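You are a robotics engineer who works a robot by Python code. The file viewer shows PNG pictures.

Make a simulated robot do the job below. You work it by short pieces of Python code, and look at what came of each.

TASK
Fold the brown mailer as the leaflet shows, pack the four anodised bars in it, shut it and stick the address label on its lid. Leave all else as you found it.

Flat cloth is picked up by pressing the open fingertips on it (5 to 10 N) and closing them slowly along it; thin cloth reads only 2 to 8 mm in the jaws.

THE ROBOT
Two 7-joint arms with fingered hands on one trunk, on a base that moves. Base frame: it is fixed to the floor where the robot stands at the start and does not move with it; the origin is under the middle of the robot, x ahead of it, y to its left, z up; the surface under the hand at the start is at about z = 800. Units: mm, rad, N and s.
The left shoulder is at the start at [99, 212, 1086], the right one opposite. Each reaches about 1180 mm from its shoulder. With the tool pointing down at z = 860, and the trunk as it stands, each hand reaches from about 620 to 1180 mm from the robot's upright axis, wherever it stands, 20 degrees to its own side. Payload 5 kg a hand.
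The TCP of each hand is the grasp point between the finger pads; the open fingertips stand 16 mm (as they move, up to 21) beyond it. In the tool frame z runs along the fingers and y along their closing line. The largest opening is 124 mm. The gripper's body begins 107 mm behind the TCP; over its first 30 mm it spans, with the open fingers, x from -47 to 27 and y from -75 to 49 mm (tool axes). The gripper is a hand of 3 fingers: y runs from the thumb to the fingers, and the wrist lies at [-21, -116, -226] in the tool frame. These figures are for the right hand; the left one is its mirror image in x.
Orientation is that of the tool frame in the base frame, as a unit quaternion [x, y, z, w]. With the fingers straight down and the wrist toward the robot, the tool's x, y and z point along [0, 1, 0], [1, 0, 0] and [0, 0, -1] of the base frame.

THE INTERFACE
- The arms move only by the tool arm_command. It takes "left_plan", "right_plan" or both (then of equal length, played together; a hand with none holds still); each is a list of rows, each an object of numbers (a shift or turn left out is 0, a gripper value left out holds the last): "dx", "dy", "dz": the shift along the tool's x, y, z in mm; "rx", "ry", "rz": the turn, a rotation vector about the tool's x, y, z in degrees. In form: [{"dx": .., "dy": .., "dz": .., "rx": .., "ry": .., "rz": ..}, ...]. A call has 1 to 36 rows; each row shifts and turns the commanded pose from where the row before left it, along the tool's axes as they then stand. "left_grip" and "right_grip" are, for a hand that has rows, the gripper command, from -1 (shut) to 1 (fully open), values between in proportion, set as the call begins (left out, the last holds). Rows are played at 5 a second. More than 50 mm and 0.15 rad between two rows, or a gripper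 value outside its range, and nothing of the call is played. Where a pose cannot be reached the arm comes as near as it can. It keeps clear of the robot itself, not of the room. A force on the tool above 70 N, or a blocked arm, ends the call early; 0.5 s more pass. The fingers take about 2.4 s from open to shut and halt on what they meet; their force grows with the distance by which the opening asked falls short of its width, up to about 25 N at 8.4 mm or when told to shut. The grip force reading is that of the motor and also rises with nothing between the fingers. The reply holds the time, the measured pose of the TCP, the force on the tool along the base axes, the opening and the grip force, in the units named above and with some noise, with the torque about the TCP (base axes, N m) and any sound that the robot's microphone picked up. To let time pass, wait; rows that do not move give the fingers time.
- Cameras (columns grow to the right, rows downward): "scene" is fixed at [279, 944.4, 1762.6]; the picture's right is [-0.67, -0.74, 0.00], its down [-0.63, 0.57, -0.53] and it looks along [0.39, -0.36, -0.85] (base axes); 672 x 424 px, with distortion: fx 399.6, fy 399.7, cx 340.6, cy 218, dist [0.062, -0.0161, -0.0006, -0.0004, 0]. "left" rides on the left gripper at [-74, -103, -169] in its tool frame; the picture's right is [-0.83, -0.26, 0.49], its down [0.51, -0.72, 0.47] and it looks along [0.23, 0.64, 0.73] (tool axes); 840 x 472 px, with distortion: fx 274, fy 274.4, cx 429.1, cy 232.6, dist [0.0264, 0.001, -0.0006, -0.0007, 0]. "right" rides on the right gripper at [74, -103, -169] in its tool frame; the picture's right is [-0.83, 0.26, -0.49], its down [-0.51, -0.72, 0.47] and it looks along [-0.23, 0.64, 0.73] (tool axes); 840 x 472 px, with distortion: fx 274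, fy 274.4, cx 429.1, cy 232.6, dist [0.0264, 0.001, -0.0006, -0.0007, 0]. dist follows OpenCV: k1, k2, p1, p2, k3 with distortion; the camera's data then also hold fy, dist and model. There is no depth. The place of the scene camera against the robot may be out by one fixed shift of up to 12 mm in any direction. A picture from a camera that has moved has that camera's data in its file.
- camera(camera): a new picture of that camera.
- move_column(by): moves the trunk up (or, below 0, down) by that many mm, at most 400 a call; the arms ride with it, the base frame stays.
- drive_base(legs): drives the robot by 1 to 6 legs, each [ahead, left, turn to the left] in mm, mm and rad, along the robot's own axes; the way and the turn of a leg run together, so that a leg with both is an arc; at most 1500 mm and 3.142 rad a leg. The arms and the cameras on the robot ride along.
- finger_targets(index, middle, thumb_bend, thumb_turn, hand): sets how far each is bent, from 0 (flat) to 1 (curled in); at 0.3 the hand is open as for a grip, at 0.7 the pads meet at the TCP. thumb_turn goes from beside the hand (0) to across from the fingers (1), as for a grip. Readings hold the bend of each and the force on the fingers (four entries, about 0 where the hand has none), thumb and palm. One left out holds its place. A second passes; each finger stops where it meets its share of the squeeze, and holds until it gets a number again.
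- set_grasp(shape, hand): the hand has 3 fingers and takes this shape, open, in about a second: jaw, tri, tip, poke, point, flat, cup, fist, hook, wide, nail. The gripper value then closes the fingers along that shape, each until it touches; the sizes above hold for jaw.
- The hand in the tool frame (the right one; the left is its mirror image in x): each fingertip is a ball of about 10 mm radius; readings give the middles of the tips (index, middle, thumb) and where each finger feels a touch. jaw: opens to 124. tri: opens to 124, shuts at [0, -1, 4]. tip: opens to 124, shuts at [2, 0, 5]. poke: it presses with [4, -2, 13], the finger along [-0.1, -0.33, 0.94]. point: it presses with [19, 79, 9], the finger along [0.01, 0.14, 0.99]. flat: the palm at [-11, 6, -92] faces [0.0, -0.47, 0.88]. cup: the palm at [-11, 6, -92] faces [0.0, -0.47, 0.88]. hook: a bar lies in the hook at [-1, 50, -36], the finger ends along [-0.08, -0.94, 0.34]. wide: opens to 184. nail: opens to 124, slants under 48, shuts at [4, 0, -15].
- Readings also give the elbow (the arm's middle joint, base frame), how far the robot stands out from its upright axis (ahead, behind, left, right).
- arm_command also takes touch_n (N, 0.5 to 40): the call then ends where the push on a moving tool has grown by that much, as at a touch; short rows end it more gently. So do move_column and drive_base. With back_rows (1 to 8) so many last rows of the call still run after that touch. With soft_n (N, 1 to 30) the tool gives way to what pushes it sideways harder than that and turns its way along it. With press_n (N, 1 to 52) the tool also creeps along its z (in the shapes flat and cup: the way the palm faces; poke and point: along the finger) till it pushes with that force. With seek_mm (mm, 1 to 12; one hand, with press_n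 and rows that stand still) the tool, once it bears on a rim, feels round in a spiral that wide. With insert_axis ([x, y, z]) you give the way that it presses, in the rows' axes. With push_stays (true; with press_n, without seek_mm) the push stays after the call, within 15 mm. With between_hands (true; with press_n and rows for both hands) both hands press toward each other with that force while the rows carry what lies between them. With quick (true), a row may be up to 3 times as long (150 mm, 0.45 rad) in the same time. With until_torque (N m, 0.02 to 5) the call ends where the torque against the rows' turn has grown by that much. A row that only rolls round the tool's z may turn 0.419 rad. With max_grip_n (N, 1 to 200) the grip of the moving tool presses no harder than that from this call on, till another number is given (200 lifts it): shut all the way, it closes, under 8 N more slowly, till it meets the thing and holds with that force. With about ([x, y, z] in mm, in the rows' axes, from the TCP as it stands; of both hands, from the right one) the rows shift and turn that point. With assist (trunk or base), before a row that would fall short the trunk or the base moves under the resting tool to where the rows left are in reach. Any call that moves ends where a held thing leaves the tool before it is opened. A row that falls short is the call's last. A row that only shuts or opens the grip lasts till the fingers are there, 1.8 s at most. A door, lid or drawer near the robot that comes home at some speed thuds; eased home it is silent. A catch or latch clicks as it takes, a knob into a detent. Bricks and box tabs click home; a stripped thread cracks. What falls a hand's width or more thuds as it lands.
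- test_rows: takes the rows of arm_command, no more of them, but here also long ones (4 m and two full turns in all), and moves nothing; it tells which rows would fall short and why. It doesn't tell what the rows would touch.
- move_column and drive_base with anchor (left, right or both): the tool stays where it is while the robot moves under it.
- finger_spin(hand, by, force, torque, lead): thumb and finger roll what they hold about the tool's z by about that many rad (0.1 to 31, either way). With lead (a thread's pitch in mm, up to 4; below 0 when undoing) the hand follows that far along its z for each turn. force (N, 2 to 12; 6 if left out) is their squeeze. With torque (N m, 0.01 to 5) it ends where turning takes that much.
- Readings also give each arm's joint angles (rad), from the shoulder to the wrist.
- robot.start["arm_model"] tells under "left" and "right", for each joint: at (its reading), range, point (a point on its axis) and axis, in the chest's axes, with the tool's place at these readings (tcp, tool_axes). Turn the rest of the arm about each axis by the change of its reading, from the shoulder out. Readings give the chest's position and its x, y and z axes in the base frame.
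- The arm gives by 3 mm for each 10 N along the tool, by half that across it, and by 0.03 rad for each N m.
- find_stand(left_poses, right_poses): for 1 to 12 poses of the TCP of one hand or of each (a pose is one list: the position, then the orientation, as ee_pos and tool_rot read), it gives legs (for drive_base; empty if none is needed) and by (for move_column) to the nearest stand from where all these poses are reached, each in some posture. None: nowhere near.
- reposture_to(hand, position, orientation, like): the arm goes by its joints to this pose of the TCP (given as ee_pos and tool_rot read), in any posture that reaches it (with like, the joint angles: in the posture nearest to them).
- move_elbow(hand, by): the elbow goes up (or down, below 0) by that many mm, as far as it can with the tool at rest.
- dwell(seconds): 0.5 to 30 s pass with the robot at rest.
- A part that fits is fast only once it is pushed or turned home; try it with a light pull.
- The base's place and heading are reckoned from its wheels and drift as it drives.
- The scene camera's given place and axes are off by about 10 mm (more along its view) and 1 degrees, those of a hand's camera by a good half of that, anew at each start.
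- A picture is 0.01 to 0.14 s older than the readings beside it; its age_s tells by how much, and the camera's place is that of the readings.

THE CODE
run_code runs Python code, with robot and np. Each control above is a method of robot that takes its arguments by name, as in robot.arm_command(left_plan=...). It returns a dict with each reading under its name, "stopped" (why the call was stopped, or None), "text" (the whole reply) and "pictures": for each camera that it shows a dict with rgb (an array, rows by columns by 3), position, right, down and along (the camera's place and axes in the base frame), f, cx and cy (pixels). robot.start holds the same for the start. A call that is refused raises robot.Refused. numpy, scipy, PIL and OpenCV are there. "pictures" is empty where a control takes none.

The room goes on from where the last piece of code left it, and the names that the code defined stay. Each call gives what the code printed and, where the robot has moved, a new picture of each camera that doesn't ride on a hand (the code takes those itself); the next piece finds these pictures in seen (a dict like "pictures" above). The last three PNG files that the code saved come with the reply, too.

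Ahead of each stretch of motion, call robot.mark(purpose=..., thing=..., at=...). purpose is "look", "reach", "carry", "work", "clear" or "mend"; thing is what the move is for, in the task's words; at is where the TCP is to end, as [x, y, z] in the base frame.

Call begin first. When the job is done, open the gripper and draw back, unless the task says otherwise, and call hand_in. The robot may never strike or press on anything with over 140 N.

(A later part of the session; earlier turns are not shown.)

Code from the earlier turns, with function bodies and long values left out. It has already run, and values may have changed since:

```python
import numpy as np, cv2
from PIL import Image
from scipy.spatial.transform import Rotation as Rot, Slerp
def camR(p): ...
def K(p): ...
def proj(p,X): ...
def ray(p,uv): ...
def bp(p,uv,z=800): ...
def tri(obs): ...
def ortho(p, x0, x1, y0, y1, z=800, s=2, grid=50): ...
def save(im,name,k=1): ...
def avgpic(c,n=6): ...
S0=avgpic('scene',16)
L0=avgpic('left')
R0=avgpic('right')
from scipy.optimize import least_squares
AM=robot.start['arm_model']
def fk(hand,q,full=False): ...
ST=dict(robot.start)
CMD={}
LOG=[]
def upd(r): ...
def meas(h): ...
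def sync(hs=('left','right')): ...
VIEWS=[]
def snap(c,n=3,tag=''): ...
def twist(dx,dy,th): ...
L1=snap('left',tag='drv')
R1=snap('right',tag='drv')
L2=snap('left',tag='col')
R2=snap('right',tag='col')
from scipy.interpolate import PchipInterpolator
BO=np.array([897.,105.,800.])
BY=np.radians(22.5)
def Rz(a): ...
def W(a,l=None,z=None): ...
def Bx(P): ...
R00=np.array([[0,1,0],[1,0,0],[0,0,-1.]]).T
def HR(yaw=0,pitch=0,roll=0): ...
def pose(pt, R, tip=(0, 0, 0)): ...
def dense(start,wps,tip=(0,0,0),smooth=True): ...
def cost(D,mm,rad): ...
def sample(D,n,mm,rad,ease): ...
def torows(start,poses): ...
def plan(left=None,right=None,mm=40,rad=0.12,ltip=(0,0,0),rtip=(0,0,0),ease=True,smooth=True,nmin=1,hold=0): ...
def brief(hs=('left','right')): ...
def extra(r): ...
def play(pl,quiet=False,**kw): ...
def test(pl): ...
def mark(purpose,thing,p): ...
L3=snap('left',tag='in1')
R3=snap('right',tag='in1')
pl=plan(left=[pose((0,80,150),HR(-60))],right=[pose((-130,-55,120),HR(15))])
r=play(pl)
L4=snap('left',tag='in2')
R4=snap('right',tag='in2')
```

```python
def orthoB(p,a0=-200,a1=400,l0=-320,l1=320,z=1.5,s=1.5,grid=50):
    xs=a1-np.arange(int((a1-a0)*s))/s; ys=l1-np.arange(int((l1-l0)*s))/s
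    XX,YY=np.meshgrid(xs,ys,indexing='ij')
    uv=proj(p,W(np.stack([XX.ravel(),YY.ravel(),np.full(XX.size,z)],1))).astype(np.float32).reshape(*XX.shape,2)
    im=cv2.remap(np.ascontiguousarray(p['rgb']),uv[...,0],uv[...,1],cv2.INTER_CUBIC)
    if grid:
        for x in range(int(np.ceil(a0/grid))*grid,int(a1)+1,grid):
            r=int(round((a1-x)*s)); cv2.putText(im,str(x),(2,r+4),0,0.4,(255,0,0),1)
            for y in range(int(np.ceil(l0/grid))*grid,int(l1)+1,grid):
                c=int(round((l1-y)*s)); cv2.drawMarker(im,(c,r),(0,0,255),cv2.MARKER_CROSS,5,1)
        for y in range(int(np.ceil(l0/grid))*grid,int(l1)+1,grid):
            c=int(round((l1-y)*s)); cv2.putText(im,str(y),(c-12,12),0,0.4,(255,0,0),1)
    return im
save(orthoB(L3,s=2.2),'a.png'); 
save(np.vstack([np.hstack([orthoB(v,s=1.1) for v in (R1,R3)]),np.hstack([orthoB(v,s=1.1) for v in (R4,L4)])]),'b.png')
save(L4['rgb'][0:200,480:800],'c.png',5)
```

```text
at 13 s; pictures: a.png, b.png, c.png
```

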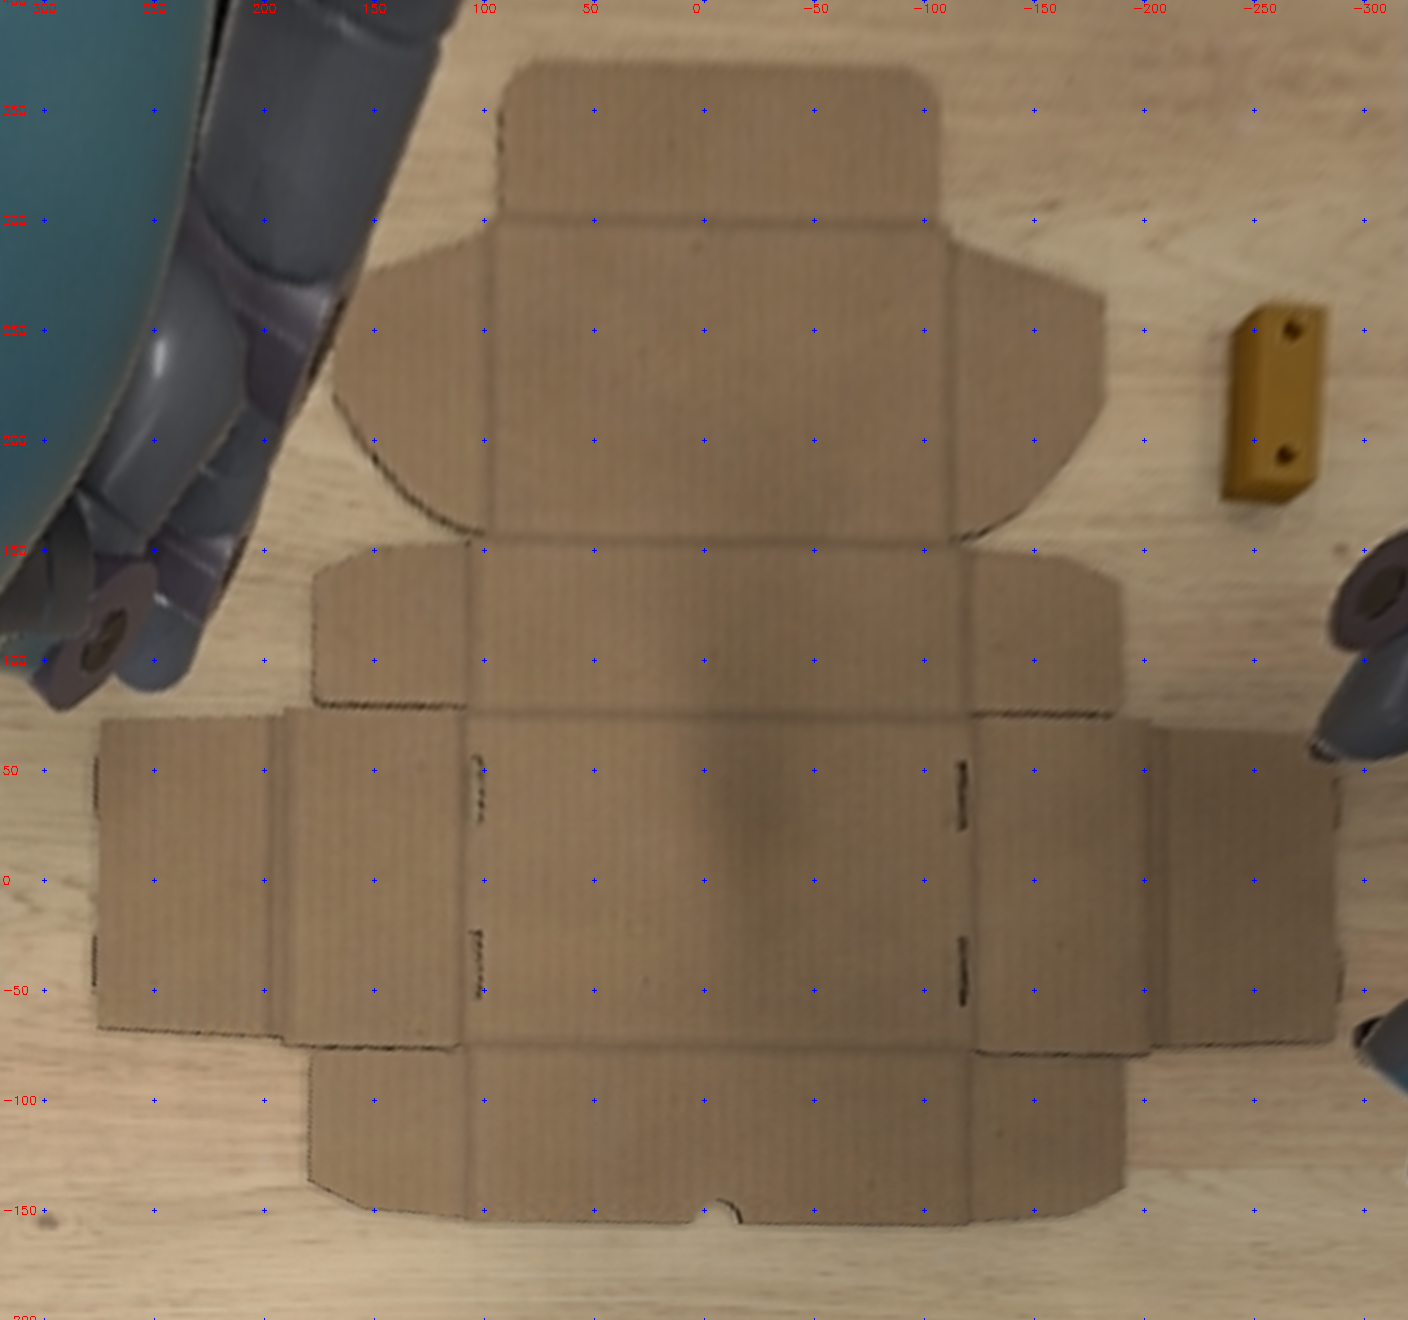

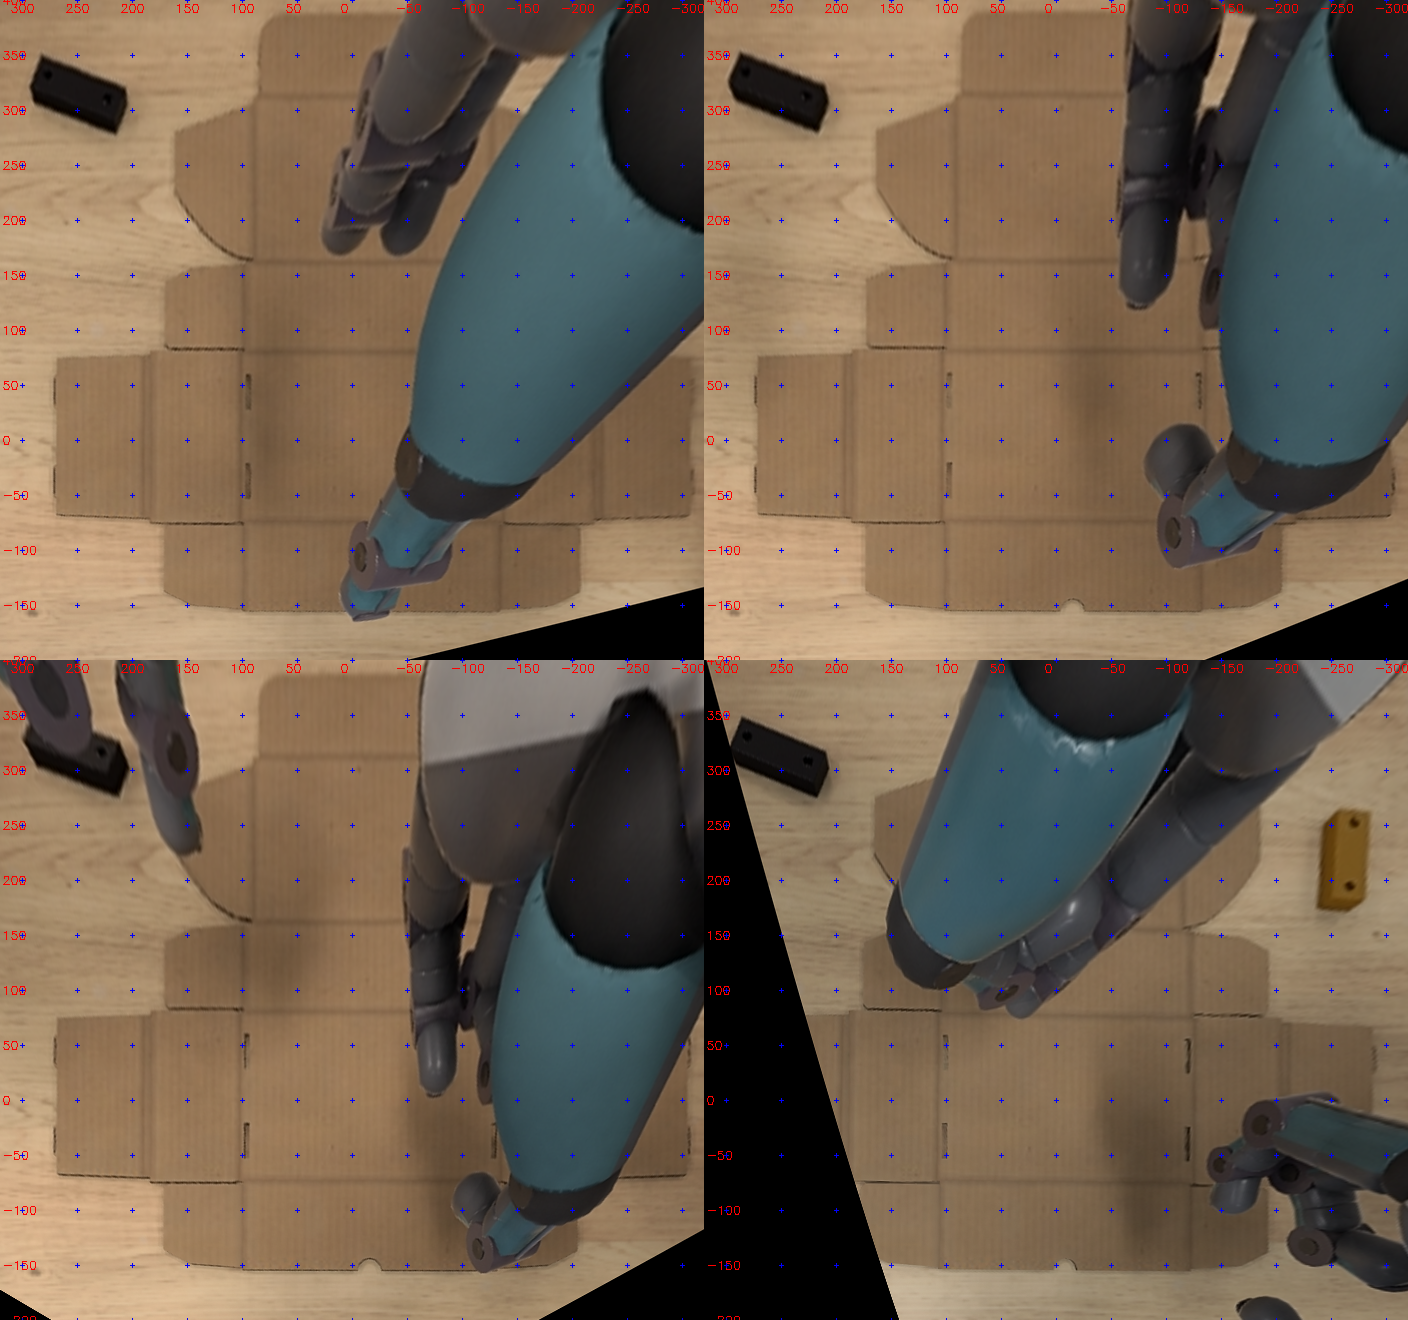

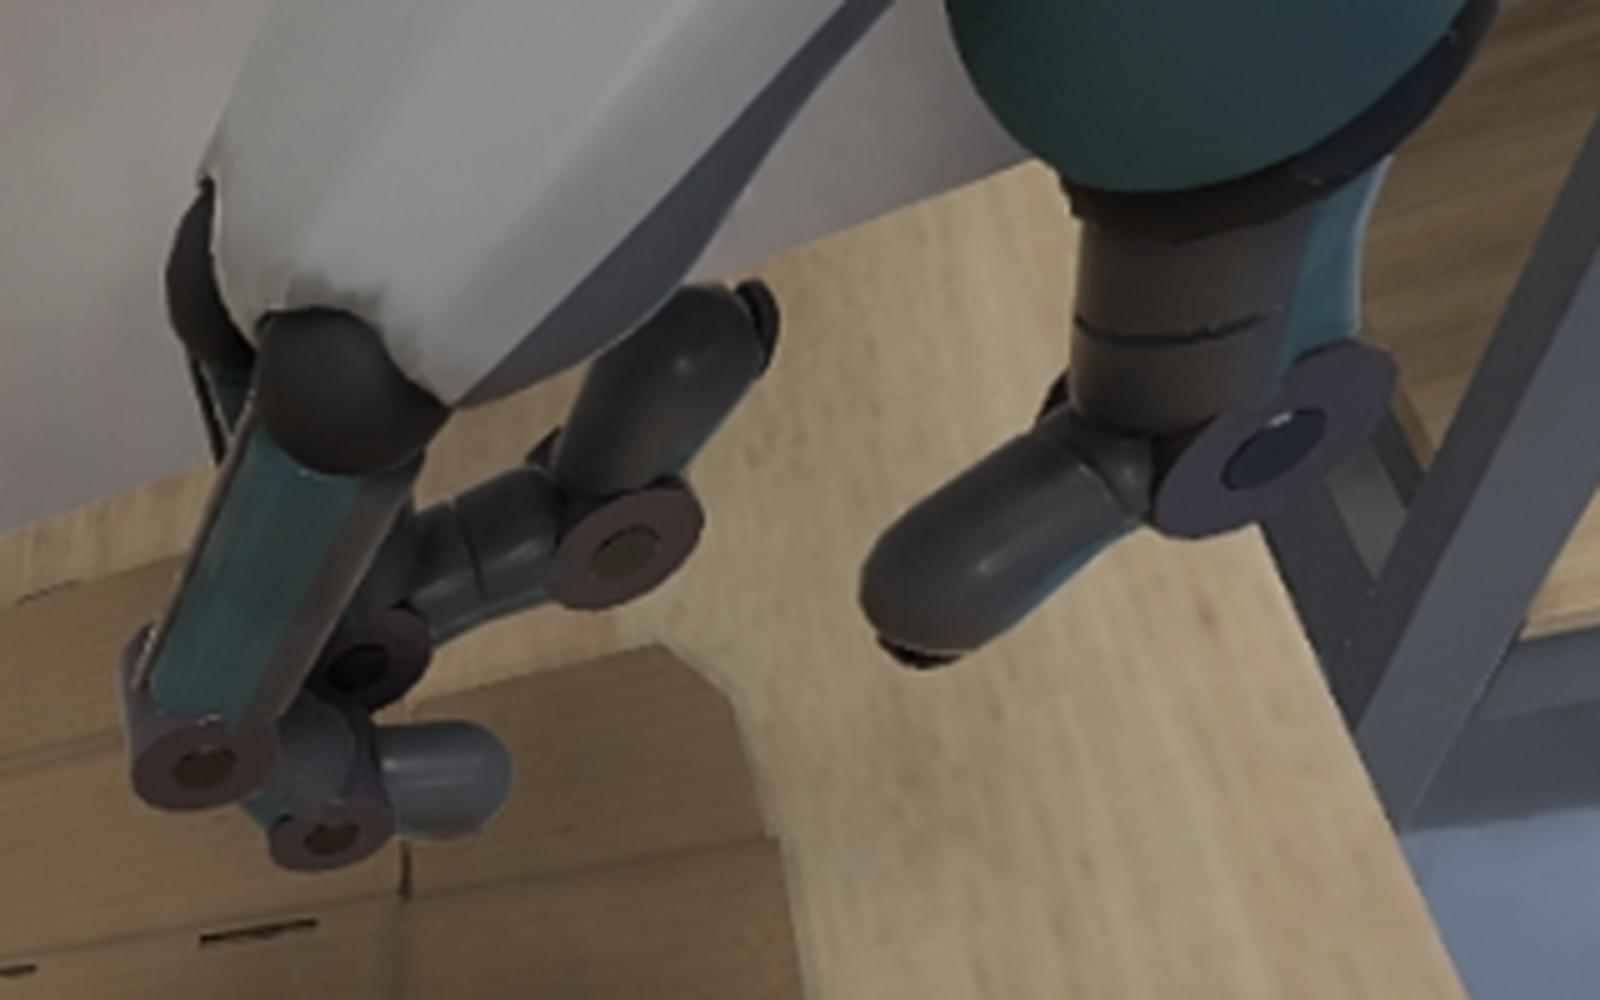

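```python
CAL={'left':np.zeros(6),'right':np.zeros(6),'scene':np.zeros(6)}
def corr(p,cal=None,boff=None):
    c=(CAL if cal is None else cal)[p['cam']]
    R=camR(p).T  # columns right,down,along
    q=dict(p); pos=p['position']+R@c[:3]; R=R@Rot.from_rotvec(c[3:]/1000).as_matrix()
    if boff is not None:
        M=Rz(boff[2]/1000); pos=M@pos+np.array([boff[0],boff[1],0]); R=M@R
    q['position']=pos; q['right'],q['down'],q['along']=R.T
    return q
feat=[(-75,109),(-76,-121),(76,107),(75,-122),(155,101),(154,-117),(40,103),(-38,103),(38,-117),(-41,-117),(-152,-6),(-153,108),(-155,-121),(-140,172),(-143,-183),(-67,274),(72,274),(-73,192),(76,192),(-79,-203),(72,-203),(-73,-286),(66,-286),(298,96),(296,-110),(365,88),(364,-102),(263,-181),(142,170),(140,-183),(80,176),(-155,298),(40,276),(-38,276)]
def hp(im):
    g=im.astype(np.float32).mean(2); return cv2.GaussianBlur(g,(0,0),1.6)-cv2.GaussianBlur(g,(0,0),12)
def match(ref,v,f,half=18,srch=22,s=1.5):
    a,l=f
    T=hp(orthoB(ref,a-half-20,a+half+20,l-half-20,l+half+20,ZT,s,0))[30:-30,30:-30]
    h2=half+srch
    raw=orthoB(v,a-h2-20,a+h2+20,l-h2-20,l+h2+20,ZT,s,0)
    I=hp(raw)[30:-30,30:-30]
    M=cv2.matchTemplate(I,T,cv2.TM_CCOEFF_NORMED)
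    _,mx,_,(c,r)=cv2.minMaxLoc(M)
    if not(0<c<M.shape[1]-1 and 0<r<M.shape[0]-1): return None
    dc=0.5*(M[r,c-1]-M[r,c+1])/(M[r,c-1]-2*M[r,c]+M[r,c+1]); dr=0.5*(M[r-1,c]-M[r+1,c])/(M[r-1,c]-2*M[r,c]+M[r+1,c])
    pa=raw[30+r:30+r+T.shape[0],30+c:30+c+T.shape[1]].astype(float)
    if ((pa[...,0]-pa[...,2])<12).mean()>0.01: return None
    return mx,(a-((r+dr)/s-srch),l-((c+dc)/s-srch))
ZT=1.5
S1=avgpic('scene',4); S1['cam']='scene'
use=[L0,R0,S0,L1,R1,L2,R2,L3,R3,L4,R4]
def bundle(boff,srch,feat):
    obs=[]
    ref=corr(L3)
    for i,v in enumerate(use):
        cv_=corr(v,boff=boff if v['tag']=='start' and v['cam']!='scene' else None)
        for j,f in enumerate(feat):
            m=match(ref,cv_,f,srch=srch)
            if m and m[0]>0.68: obs.append((i,j,proj(cv_,W(m[1][0],m[1][1],ZT))[0]))
    def unpack(x): return {'left':x[0:6],'right':x[6:12],'scene':x[12:18]},x[18:21],x[21],x[22:].reshape(-1,2)
    def res(x,raw=False):
        cal,bo,z,F=unpack(x); out=[]
        for i,v in enumerate(use):
            o=[ob for ob in obs if ob[0]==i]
            if not o: continue
            cv_=corr(v,cal,bo if v['tag']=='start' and v['cam']!='scene' else None)
            X=W(np.c_[F[[ob[1] for ob in o]],np.full(len(o),z)])
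            out.append((proj(cv_,X)-np.array([ob[2] for ob in o])).ravel())
        if raw: return out
        pri=np.r_[x[0:3]/4,x[3:6]/7,x[6:9]/4,x[9:12]/7,x[12:15]/12,x[15:18]/12,x[18:21]/10,(z-1.5)/5,(F-np.array(feat)).ravel()/100]
        return np.r_[np.concatenate(out)/0.5,pri]
    x0=np.r_[CAL['left'],CAL['right'],CAL['scene'],boff,ZT,np.array(feat,float).ravel()]
    s=least_squares(res,x0,loss='soft_l1')
    for o in res(s.x,True): print(len(o)//2,np.round(np.median(abs(o)),2),end=' | ')
    return unpack(s.x)
boff=np.zeros(3)
for srch in (22,8,4):
    CAL,boff,ZT,F=bundle(boff,srch,feat)
    print('\n',{k:v.round(1) for k,v in CAL.items()},boff.round(1),ZT)
    feat=[tuple(f) for f in F]
print(F.round(1).tolist())
```

```text
28 0.42 | 25 0.45 | 25 0.12 | 16 0.31 | 19 0.38 | 24 0.21 | 21 0.28 | 31 0.24 | 21 0.66 | 17 0.32 | 18 0.43 | 
 {'left': array([  0.7,  -0.1,  -3.8,   7.5, -10.3,  -7.1]), 'right': array([-1.3, -2.8,  1.4,  0.2, -3.7,  4.4]), 'scene': array([-10.3, -16.7,  -1. ,  -9.5,  -0.7,  18.7])} [  4.2   2.5 -10.4] 1.4229371249138958
28 0.41 | 25 0.45 | 26 0.11 | 16 0.37 | 20 0.4 | 24 0.17 | 22 0.28 | 33 0.22 | 22 0.63 | 17 0.31 | 19 0.42 | 
 {'left': array([  0.8,  -0.1,  -3.7,   7.3, -10.1,  -7.2]), 'right': array([-0.9, -2.9,  1.5,  0. , -4.7,  3.8]), 'scene': array([-11.6, -17.8,  -1. , -10.3,   0.3,  19.3])} [  4.3   2.9 -10.8] 1.459133006642312
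23 0.41 | 25 0.38 | 25 0.13 | 16 0.32 | 19 0.36 | 23 0.19 | 22 0.27 | 33 0.22 | 22 0.62 | 17 0.29 | 17 0.5 | 
 {'left': array([  1. ,  -0.5,  -3.8,   5.7, -10. ,  -7.4]), 'right': array([-0.9, -2.8,  1.5,  0.2, -6. ,  2.9]), 'scene': array([-10.9, -18. ,  -1.4, -11. ,   0.3,  18.2])} [  3.9   3.1 -11.6] 1.3638075725345358
[[-75.3, 104.6], [-75.9, -127.5], [78.6, 102.8], [79.9, -130.5], [160.6, 97.3], [161.2, -126.7], [41.9, 100.8], [-39.1, 99.9], [41.5, -124.5], [-39.8, -123.8], [-153.3, -13.3], [-155.3, 102.4], [-156.2, -128.2], [-139.7, 166.6], [-143.8, -191.5], [-66.2, 271.9], [71.1, 274.2], [-72.6, 188.3], [79.4, 189.0], [-76.4, -213.5], [76.3, -213.2], [-78.0, -286.6], [66.0, -286.0], [309.4, 93.0], [309.3, -118.6], [379.5, 84.1], [380.1, -109.8], [277.1, -191.1], [148.2, 167.9], [147.0, -194.9], [84.1, 172.9], [-155.3, 294.4], [42.0, 275.2], [-37.1, 274.3]]
at 13 s; pictures: none, as the robot has not moved
```

```python
def tipsW(h):
    p,R=meas(h); return p+np.array(ST[h+'_fingertips'])@R.T
def drawball(im,p,X,r,k,col=(0,255,0),off=(0,0)):
    d=X-p['position']; D=np.linalg.norm(d); d/=D
    e1=np.cross(d,[0.3,0.5,0.8]); e1/=np.linalg.norm(e1); e2=np.cross(d,e1)
    t=np.linspace(0,2*np.pi,24,endpoint=False)
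    uv=(proj(p,X+r*(np.outer(np.cos(t),e1)+np.outer(np.sin(t),e2)))+0.5-np.array(off))*k
    for q in uv:
        if abs(q).max()<5000: cv2.circle(im,(int(q[0]),int(q[1])),1,col,-1)
def crop(p,u0,v0,u1,v1,k):
    return np.array(Image.fromarray(p['rgb'][v0:v1,u0:u1]).resize((int((u1-u0)*k),int((v1-v0)*k)),Image.LANCZOS))
def ballview(p,box,k):
    im=crop(p,*box,k)
    for h in('left','right'):
        for X in tipsW(h):
            drawball(im,corr(p),X,10,k,(0,255,0),box[:2]); drawball(im,p,X,10,k,(255,0,0),box[:2])
    return im
save(np.hstack([ballview(R4,(390,210,500,370),7),ballview(R4,(370,0,480,160),7)]),'a.png')
save(ballview(L4,(520,40,720,190),7),'b.png')
```

```text
at 13 s; pictures: a.png, b.png
```

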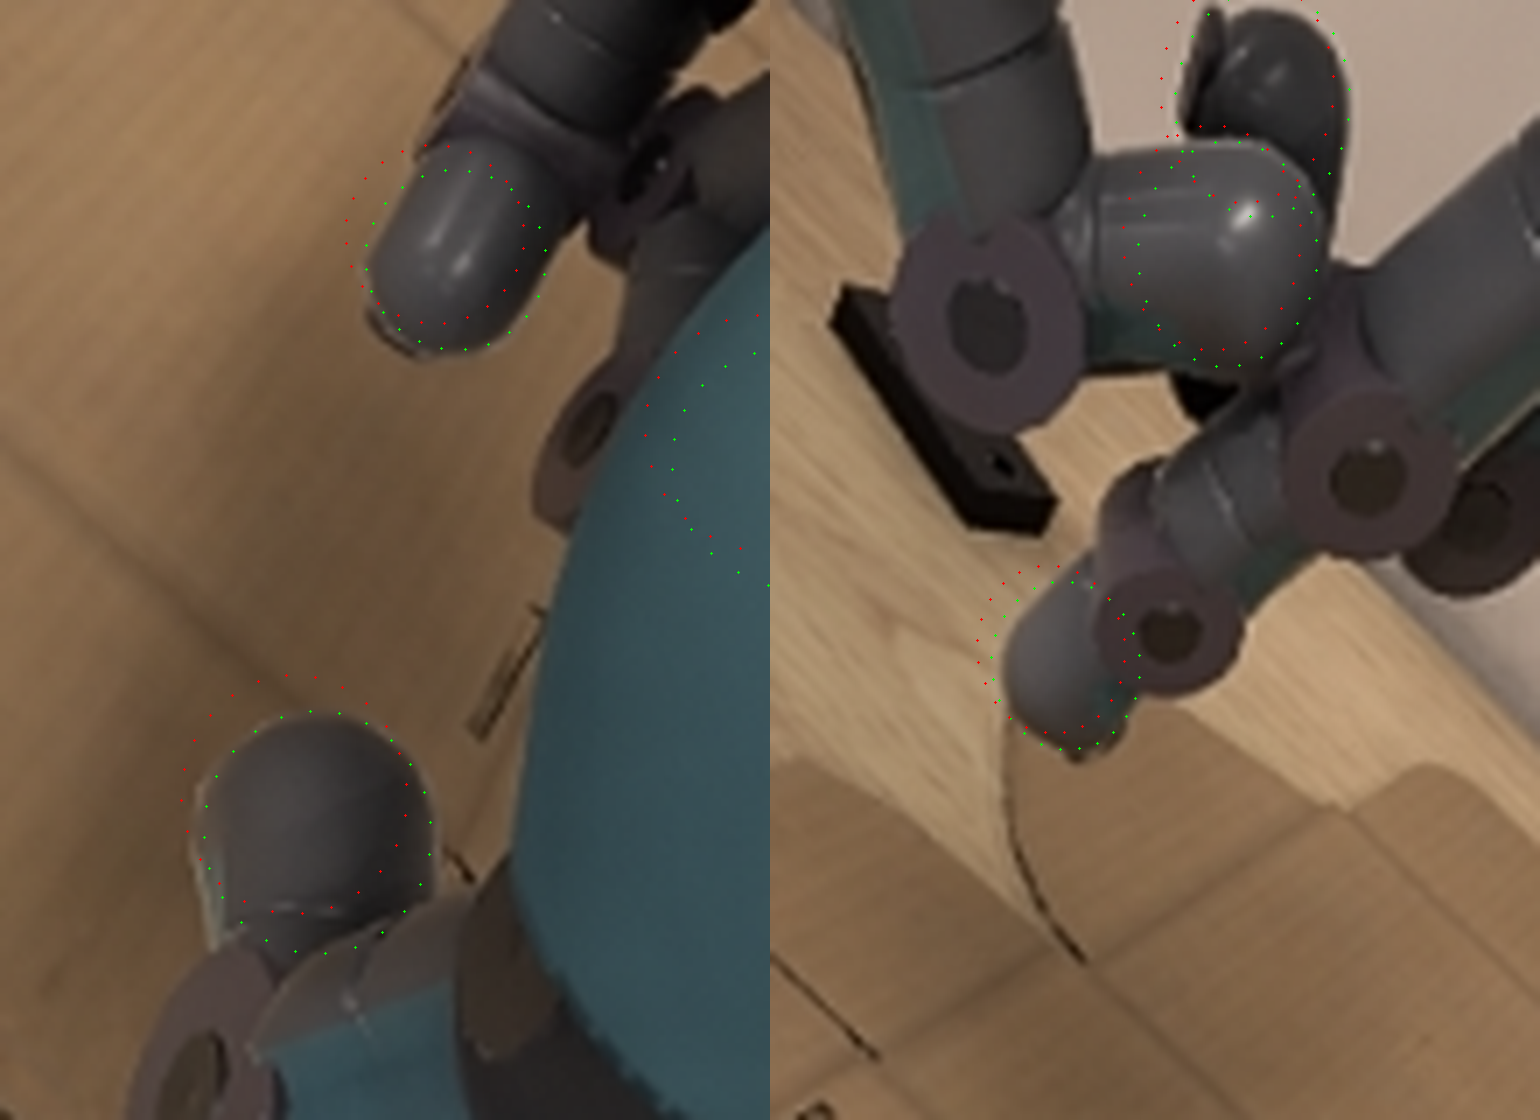

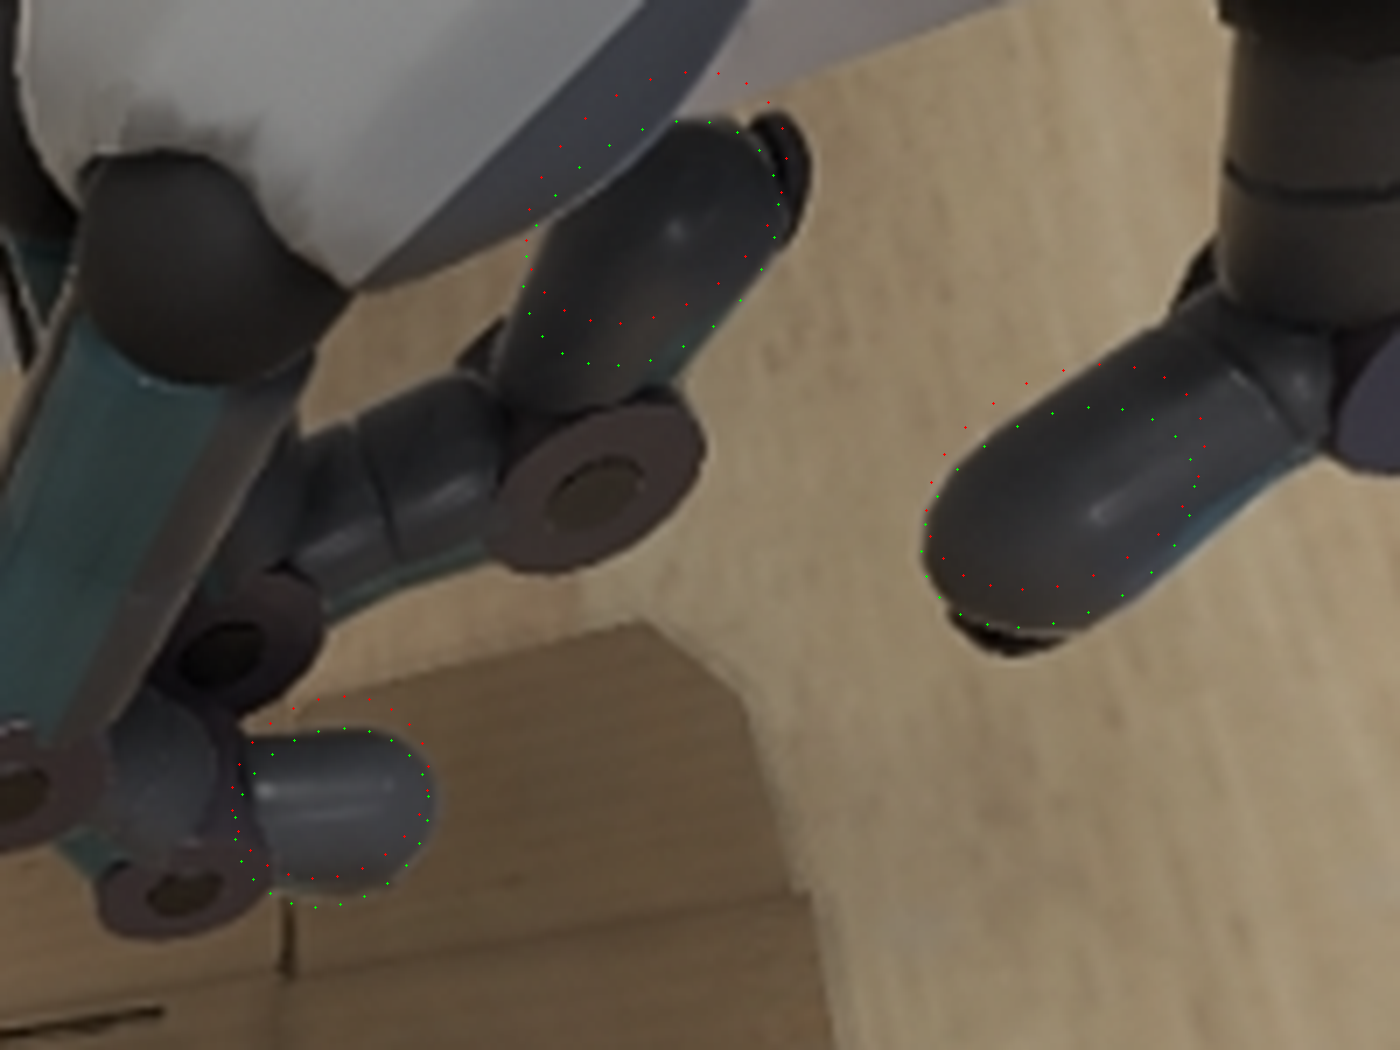

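```python
BO=W(1.8,-12.7,0)
save(orthoB(corr(L3),s=2.2),'a.png')
save(orthoB(corr(R4),-180,200,-150,300,s=3,grid=25),'b.png')
save(orthoB(corr(L4),-180,200,-300,200,s=3,grid=25),'c.png')
```

```text
at 13 s; pictures: a.png, b.png, c.png
```

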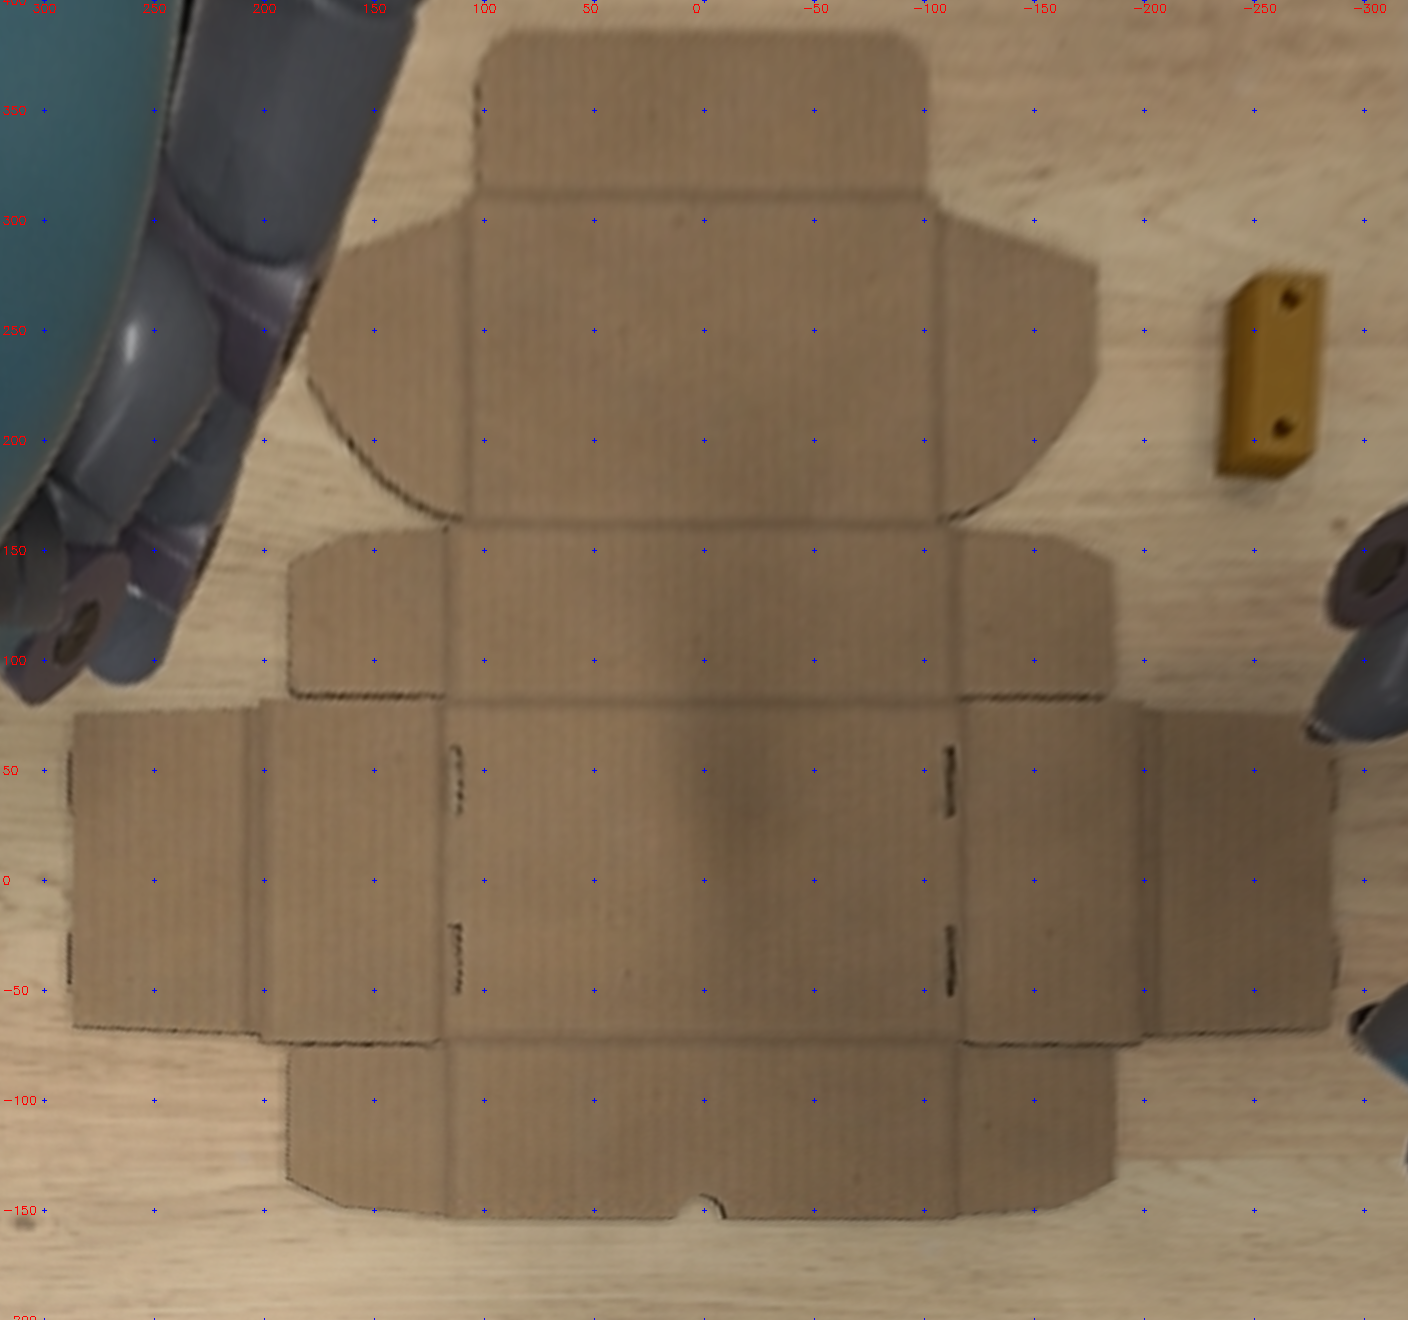

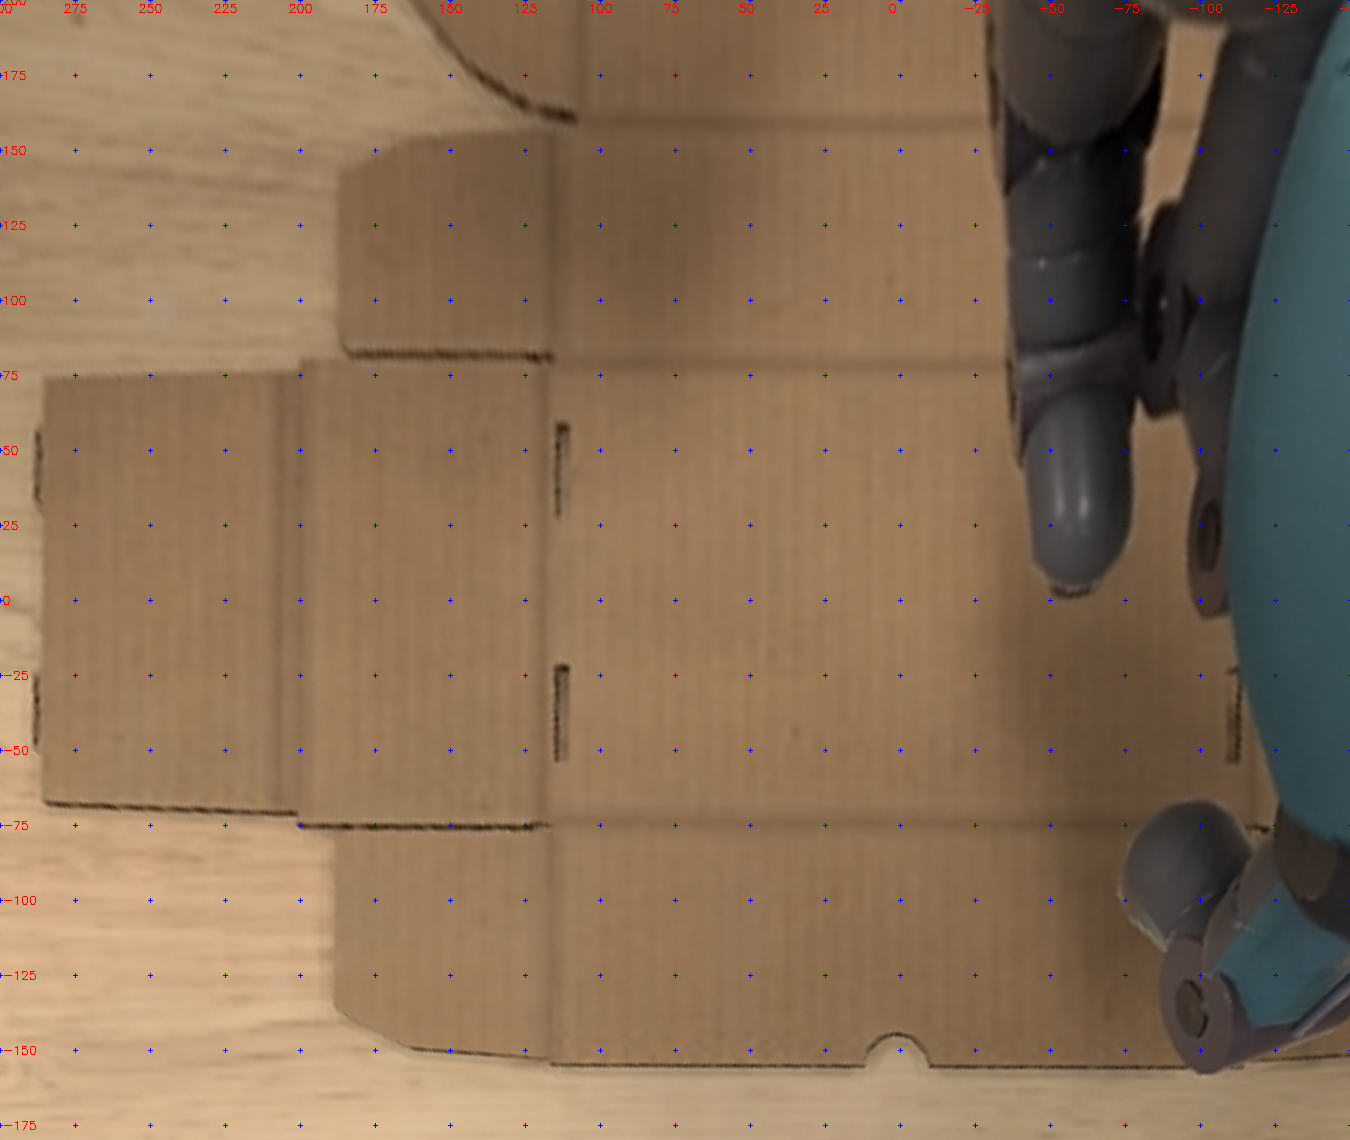

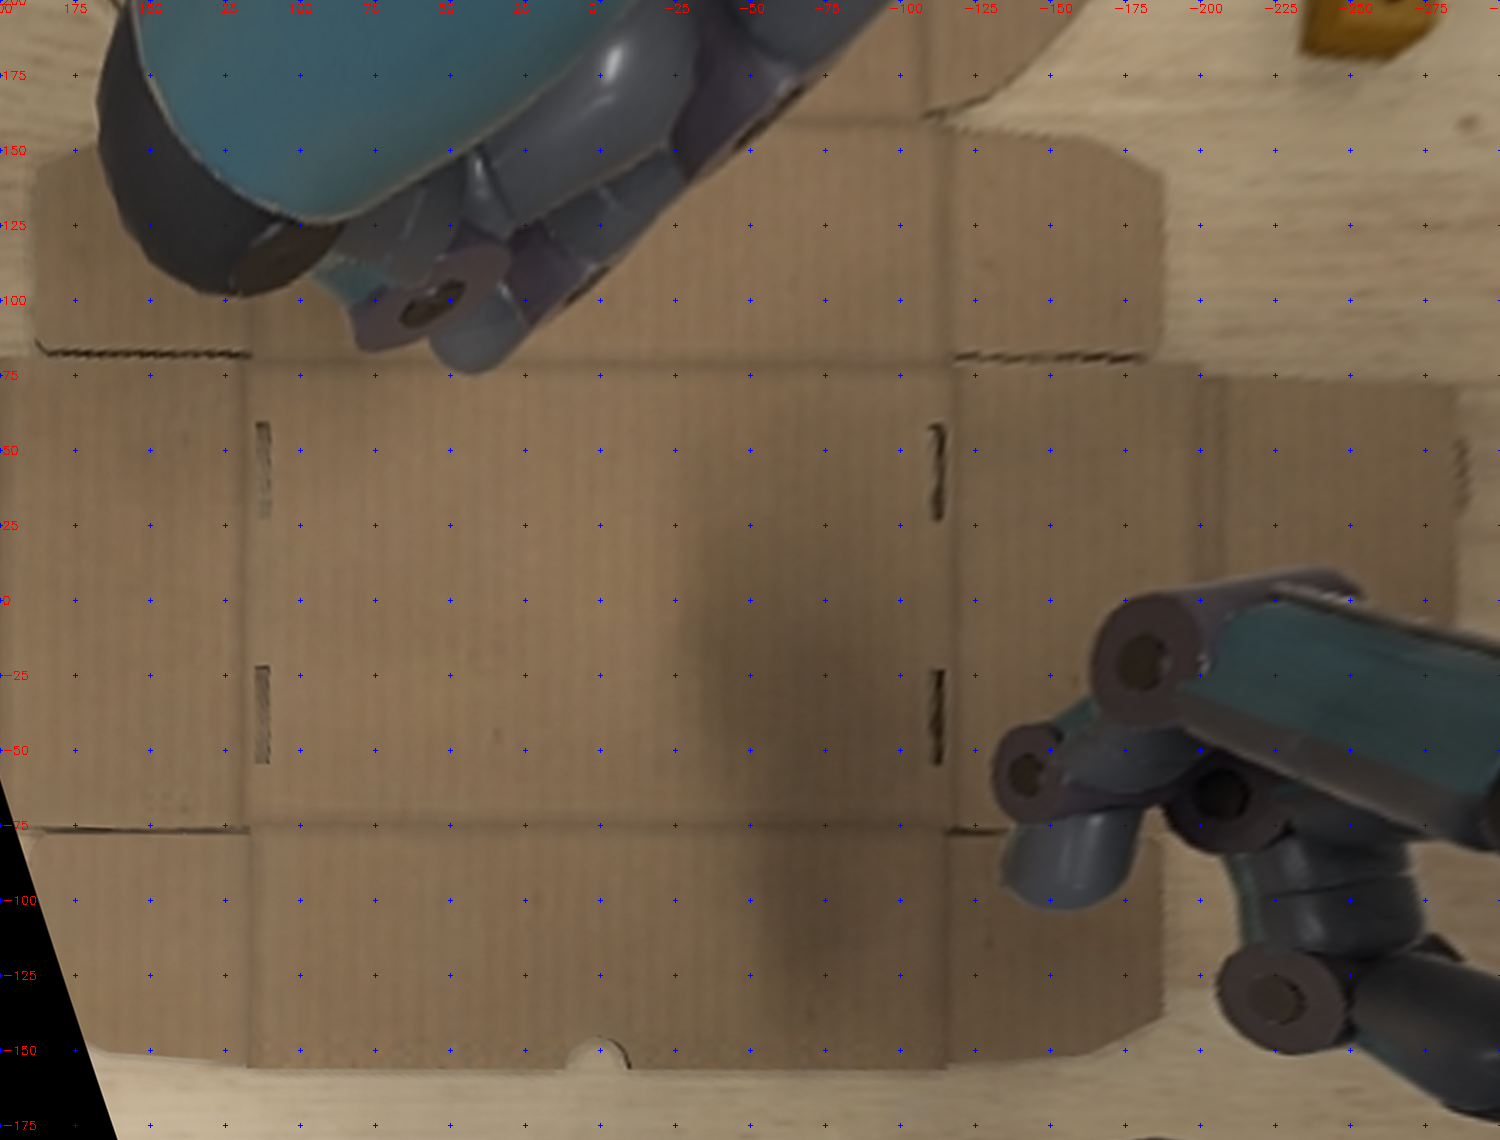

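```python
BO=W(1.5,0.7,0)
def chest(): return np.array(ST['chest position']),np.array(ST['chest axes']).T
def fkW(h,q):
    cp,C=chest(); P,A,pts=fk(h,q,True); return C@P+cp,C@A,pts@C.T+cp
def ik(h,target,q0,fix=None,w0=0.02):
    P,R=target; rng=np.array(AM[h]['range'])
    def f(q):
        p,A,pts=fkW(h,q)
        r=[(p-P)/1.0,Rot.from_matrix(A@R.T).as_rotvec()*300,(q-q0)*w0]
        if fix is not None: r.append([(pts[3][2]-fix)*0.3])
        return np.concatenate(r)
    s=least_squares(f,np.clip(q0,rng[:,0]+1e-3,rng[:,1]-1e-3),bounds=(rng[:,0],rng[:,1]),max_nfev=80)
    p,A,pts=fkW(h,s.x)
    return s.x,np.linalg.norm(s.fun[:6]),np.min(np.minimum(s.x-rng[:,0],rng[:,1]-s.x)),pts
def sweep(h,target,q0=None,zs=(1350,1250,1150,1050,950)):
    q=np.array(ST[h+'_joint angles']) if q0 is None else np.array(q0)
    for z in zs:
        q,e,m,pts=ik(h,target,q,z)
        print('  ',z,q.round(2),f'err {e:.1f} margin {m:.2f} elbow',Bx(pts[3]).round())
for yaw in(-30,-60,-90):
    print('left',yaw); sweep('left',pose((0,60,15),HR(yaw)))
print('left side nail'); sweep('left',pose((0,255,5),HR(-90)))
print('right front'); sweep('right',pose((-125,-55,5),HR(0)))
print('right side'); sweep('right',pose((0,-255,5),HR(90)))
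# finger joints of the right hand seen from the left camera
def toolpt(p,uv,h,x):
    P,R=meas(h); o=R.T@(p['position']-P); d=R.T@ray(p,uv)[0]; return o+d*(x-o[0])/d[0]
c=corr(L4)
for n,uv,x in [('idx PIP',(480+203/5,766/5),14),('idx DIP',(480+331/5,836/5),12),('idx MCP',(480+350/5,390/5),12),('th IP',(480+1275/5,448/5),14),('th nail',(480+925/5,668/5),2),('mid PIP',(480+357/5,664/5),-4),('mid DIP',(480+626/5,550/5),-4)]:
    print(n,toolpt(c,np.array(uv)-0.5,'right',x).round(1))
c=corr(R4)
for n,uv,x in [('idx PIP',(370+(1368-770)/7,481/7),-15),('idx DIP',(370+(1171-770)/7,635/7),-13),('idx MCP',(1038/2,22/2),-12),('th IP',(370+(988-770)/7,327/7),-18),('idx nail',(370+(1080-770)/7,760/7),-6),('mid PIP',(370+(1480-770)/7,515/7),3)]:
    print(n,toolpt(c,np.array(uv)-0.5,'left',x).round(1))
```

```text
left -30
   1350 [-0.81  2.57  0.87  1.88  0.85 -0.58  1.26] err 8.7 margin 0.00 elbow [-254.  477.  490.]
   1250 [-0.92  2.53  1.01  1.86  0.88 -0.67  1.15] err 0.0 margin 0.04 elbow [-256.  489.  450.]
   1150 [-1.15  2.45  1.32  1.86  0.88 -0.84  0.95] err 0.1 margin 0.00 elbow [-276.  518.  365.]
   1050 [-1.15  2.45  1.32  1.86  0.88 -0.84  0.95] err 1.1 margin 0.00 elbow [-275.  518.  365.]
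   950 [-1.15  2.45  1.32  1.86  0.87 -0.84  0.95] err 2.0 margin 0.00 elbow [-275.  517.  365.]
left -60
   1350 [-0.8   2.57  0.84  1.75  1.68 -0.31  0.03] err 7.8 margin 0.00 elbow [-255.  477.  493.]
   1250 [-0.91  2.52  1.    1.73  1.59 -0.43  0.04] err 0.0 margin 0.05 elbow [-259.  494.  450.]
   1150 [-1.15  2.44  1.33  1.73  1.44 -0.65  0.02] err 0.1 margin 0.00 elbow [-278.  522.  366.]
   1050 [-1.15  2.44  1.33  1.73  1.44 -0.64  0.02] err 1.1 margin 0.00 elbow [-278.  522.  366.]
   950 [-1.15  2.44  1.33  1.73  1.44 -0.64  0.02] err 2.0 margin 0.00 elbow [-277.  521.  366.]
left -90
   1350 [-0.88  2.57  0.95  1.6   2.4  -0.59 -1.11] err 14.8 margin 0.00 elbow [-249.  475.  462.]
   1250 [-0.95  2.57  1.04  1.55  2.31 -0.65 -1.06] err 2.5 margin 0.00 elbow [-246.  474.  438.]
   1150 [-1.15  2.51  1.35  1.55  2.02 -0.82 -0.91] err 0.1 margin 0.00 elbow [-260.  495.  365.]
   1050 [-1.15  2.51  1.34  1.54  2.02 -0.81 -0.91] err 1.1 margin 0.00 elbow [-259.  494.  365.]
   950 [-1.15  2.51  1.34  1.54  2.02 -0.81 -0.91] err 2.0 margin 0.00 elbow [-259.  493.  365.]
left side nail
   1350 [-0.72  2.47  0.59  1.52  2.86 -0.7  -1.67] err 4.6 margin 0.00 elbow [-290.  523.  512.]
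   1250 [-0.88  2.34  0.89  1.51  2.52 -0.79 -1.44] err 0.0 margin 0.23 elbow [-312.  564.  450.]
   1150 [-1.15  2.25  1.32  1.51  2.18 -0.94 -1.25] err 0.2 margin 0.00 elbow [-337.  589.  371.]
   1050 [-1.15  2.25  1.32  1.5   2.18 -0.94 -1.25] err 1.4 margin 0.00 elbow [-336.  588.  371.]
   950 [-1.15  2.26  1.32  1.5   2.18 -0.94 -1.25] err 2.6 margin 0.00 elbow [-335.  588.  371.]
right front
   1350 [ 2.47  0.47 -2.5   2.22  0.61 -1.    2.17] err 0.0 margin 0.06 elbow [-252. -383.  550.]
   1250 [ 2.24  0.67 -2.21  2.22  0.61 -1.18  1.89] err 0.0 margin 0.29 elbow [-275. -460.  450.]
   1150 [ 1.94  0.78 -1.87  2.22  0.58 -1.33  1.66] err 0.0 margin 0.29 elbow [-308. -498.  350.]
   1050 [ 1.61  0.81 -1.49  2.22  0.51 -1.46  1.44] err 0.0 margin 0.29 elbow [-349. -506.  250.]
   950 [ 1.27  0.74 -1.1   2.22  0.42 -1.58  1.2 ] err 0.0 margin 0.29 elbow [-397. -483.  150.]
right side
   1350 [ 2.42  0.73 -2.57  1.47  2.86 -0.77 -1.73] err 4.0 margin 0.00 elbow [-309. -490.  505.]
   1250 [ 2.27  0.85 -2.27  1.46  2.56 -0.85 -1.54] err 0.0 margin 0.29 elbow [-331. -525.  450.]
   1150 [ 1.9   0.95 -1.68  1.46  2.14 -1.05 -1.31] err 0.0 margin 0.73 elbow [-365. -552.  350.]
   1050 [ 1.51  0.9  -1.08  1.46  1.82 -1.28 -1.2 ] err 0.0 margin 0.73 elbow [-388. -540.  250.]
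   950 [ 1.23  0.72 -0.55  1.46  1.52 -1.56 -1.17] err 0.0 margin 0.44 elbow [-399. -485.  150.]
idx PIP [ 14.   64.4 -48.6]
idx DIP [ 12.   50.3 -21.8]
idx MCP [ 12.   35.6 -93.4]
th IP [ 14.  -58.8 -28.5]
th nail [  2.  -33.1   1.3]
mid PIP [ -4.   39.5 -39. ]
mid DIP [ -4.    3.1 -38.7]
idx PIP [-15.   19.6 -40.5]
idx DIP [-13.    8.6 -11.8]
idx MCP [-12.   38.4 -93.8]
th IP [-18.  -26.4 -33.8]
idx nail [-6.   7.6 13.5]
mid PIP [  3.   39.3 -37.4]
at 13 s; pictures: none, as the robot has not moved
```

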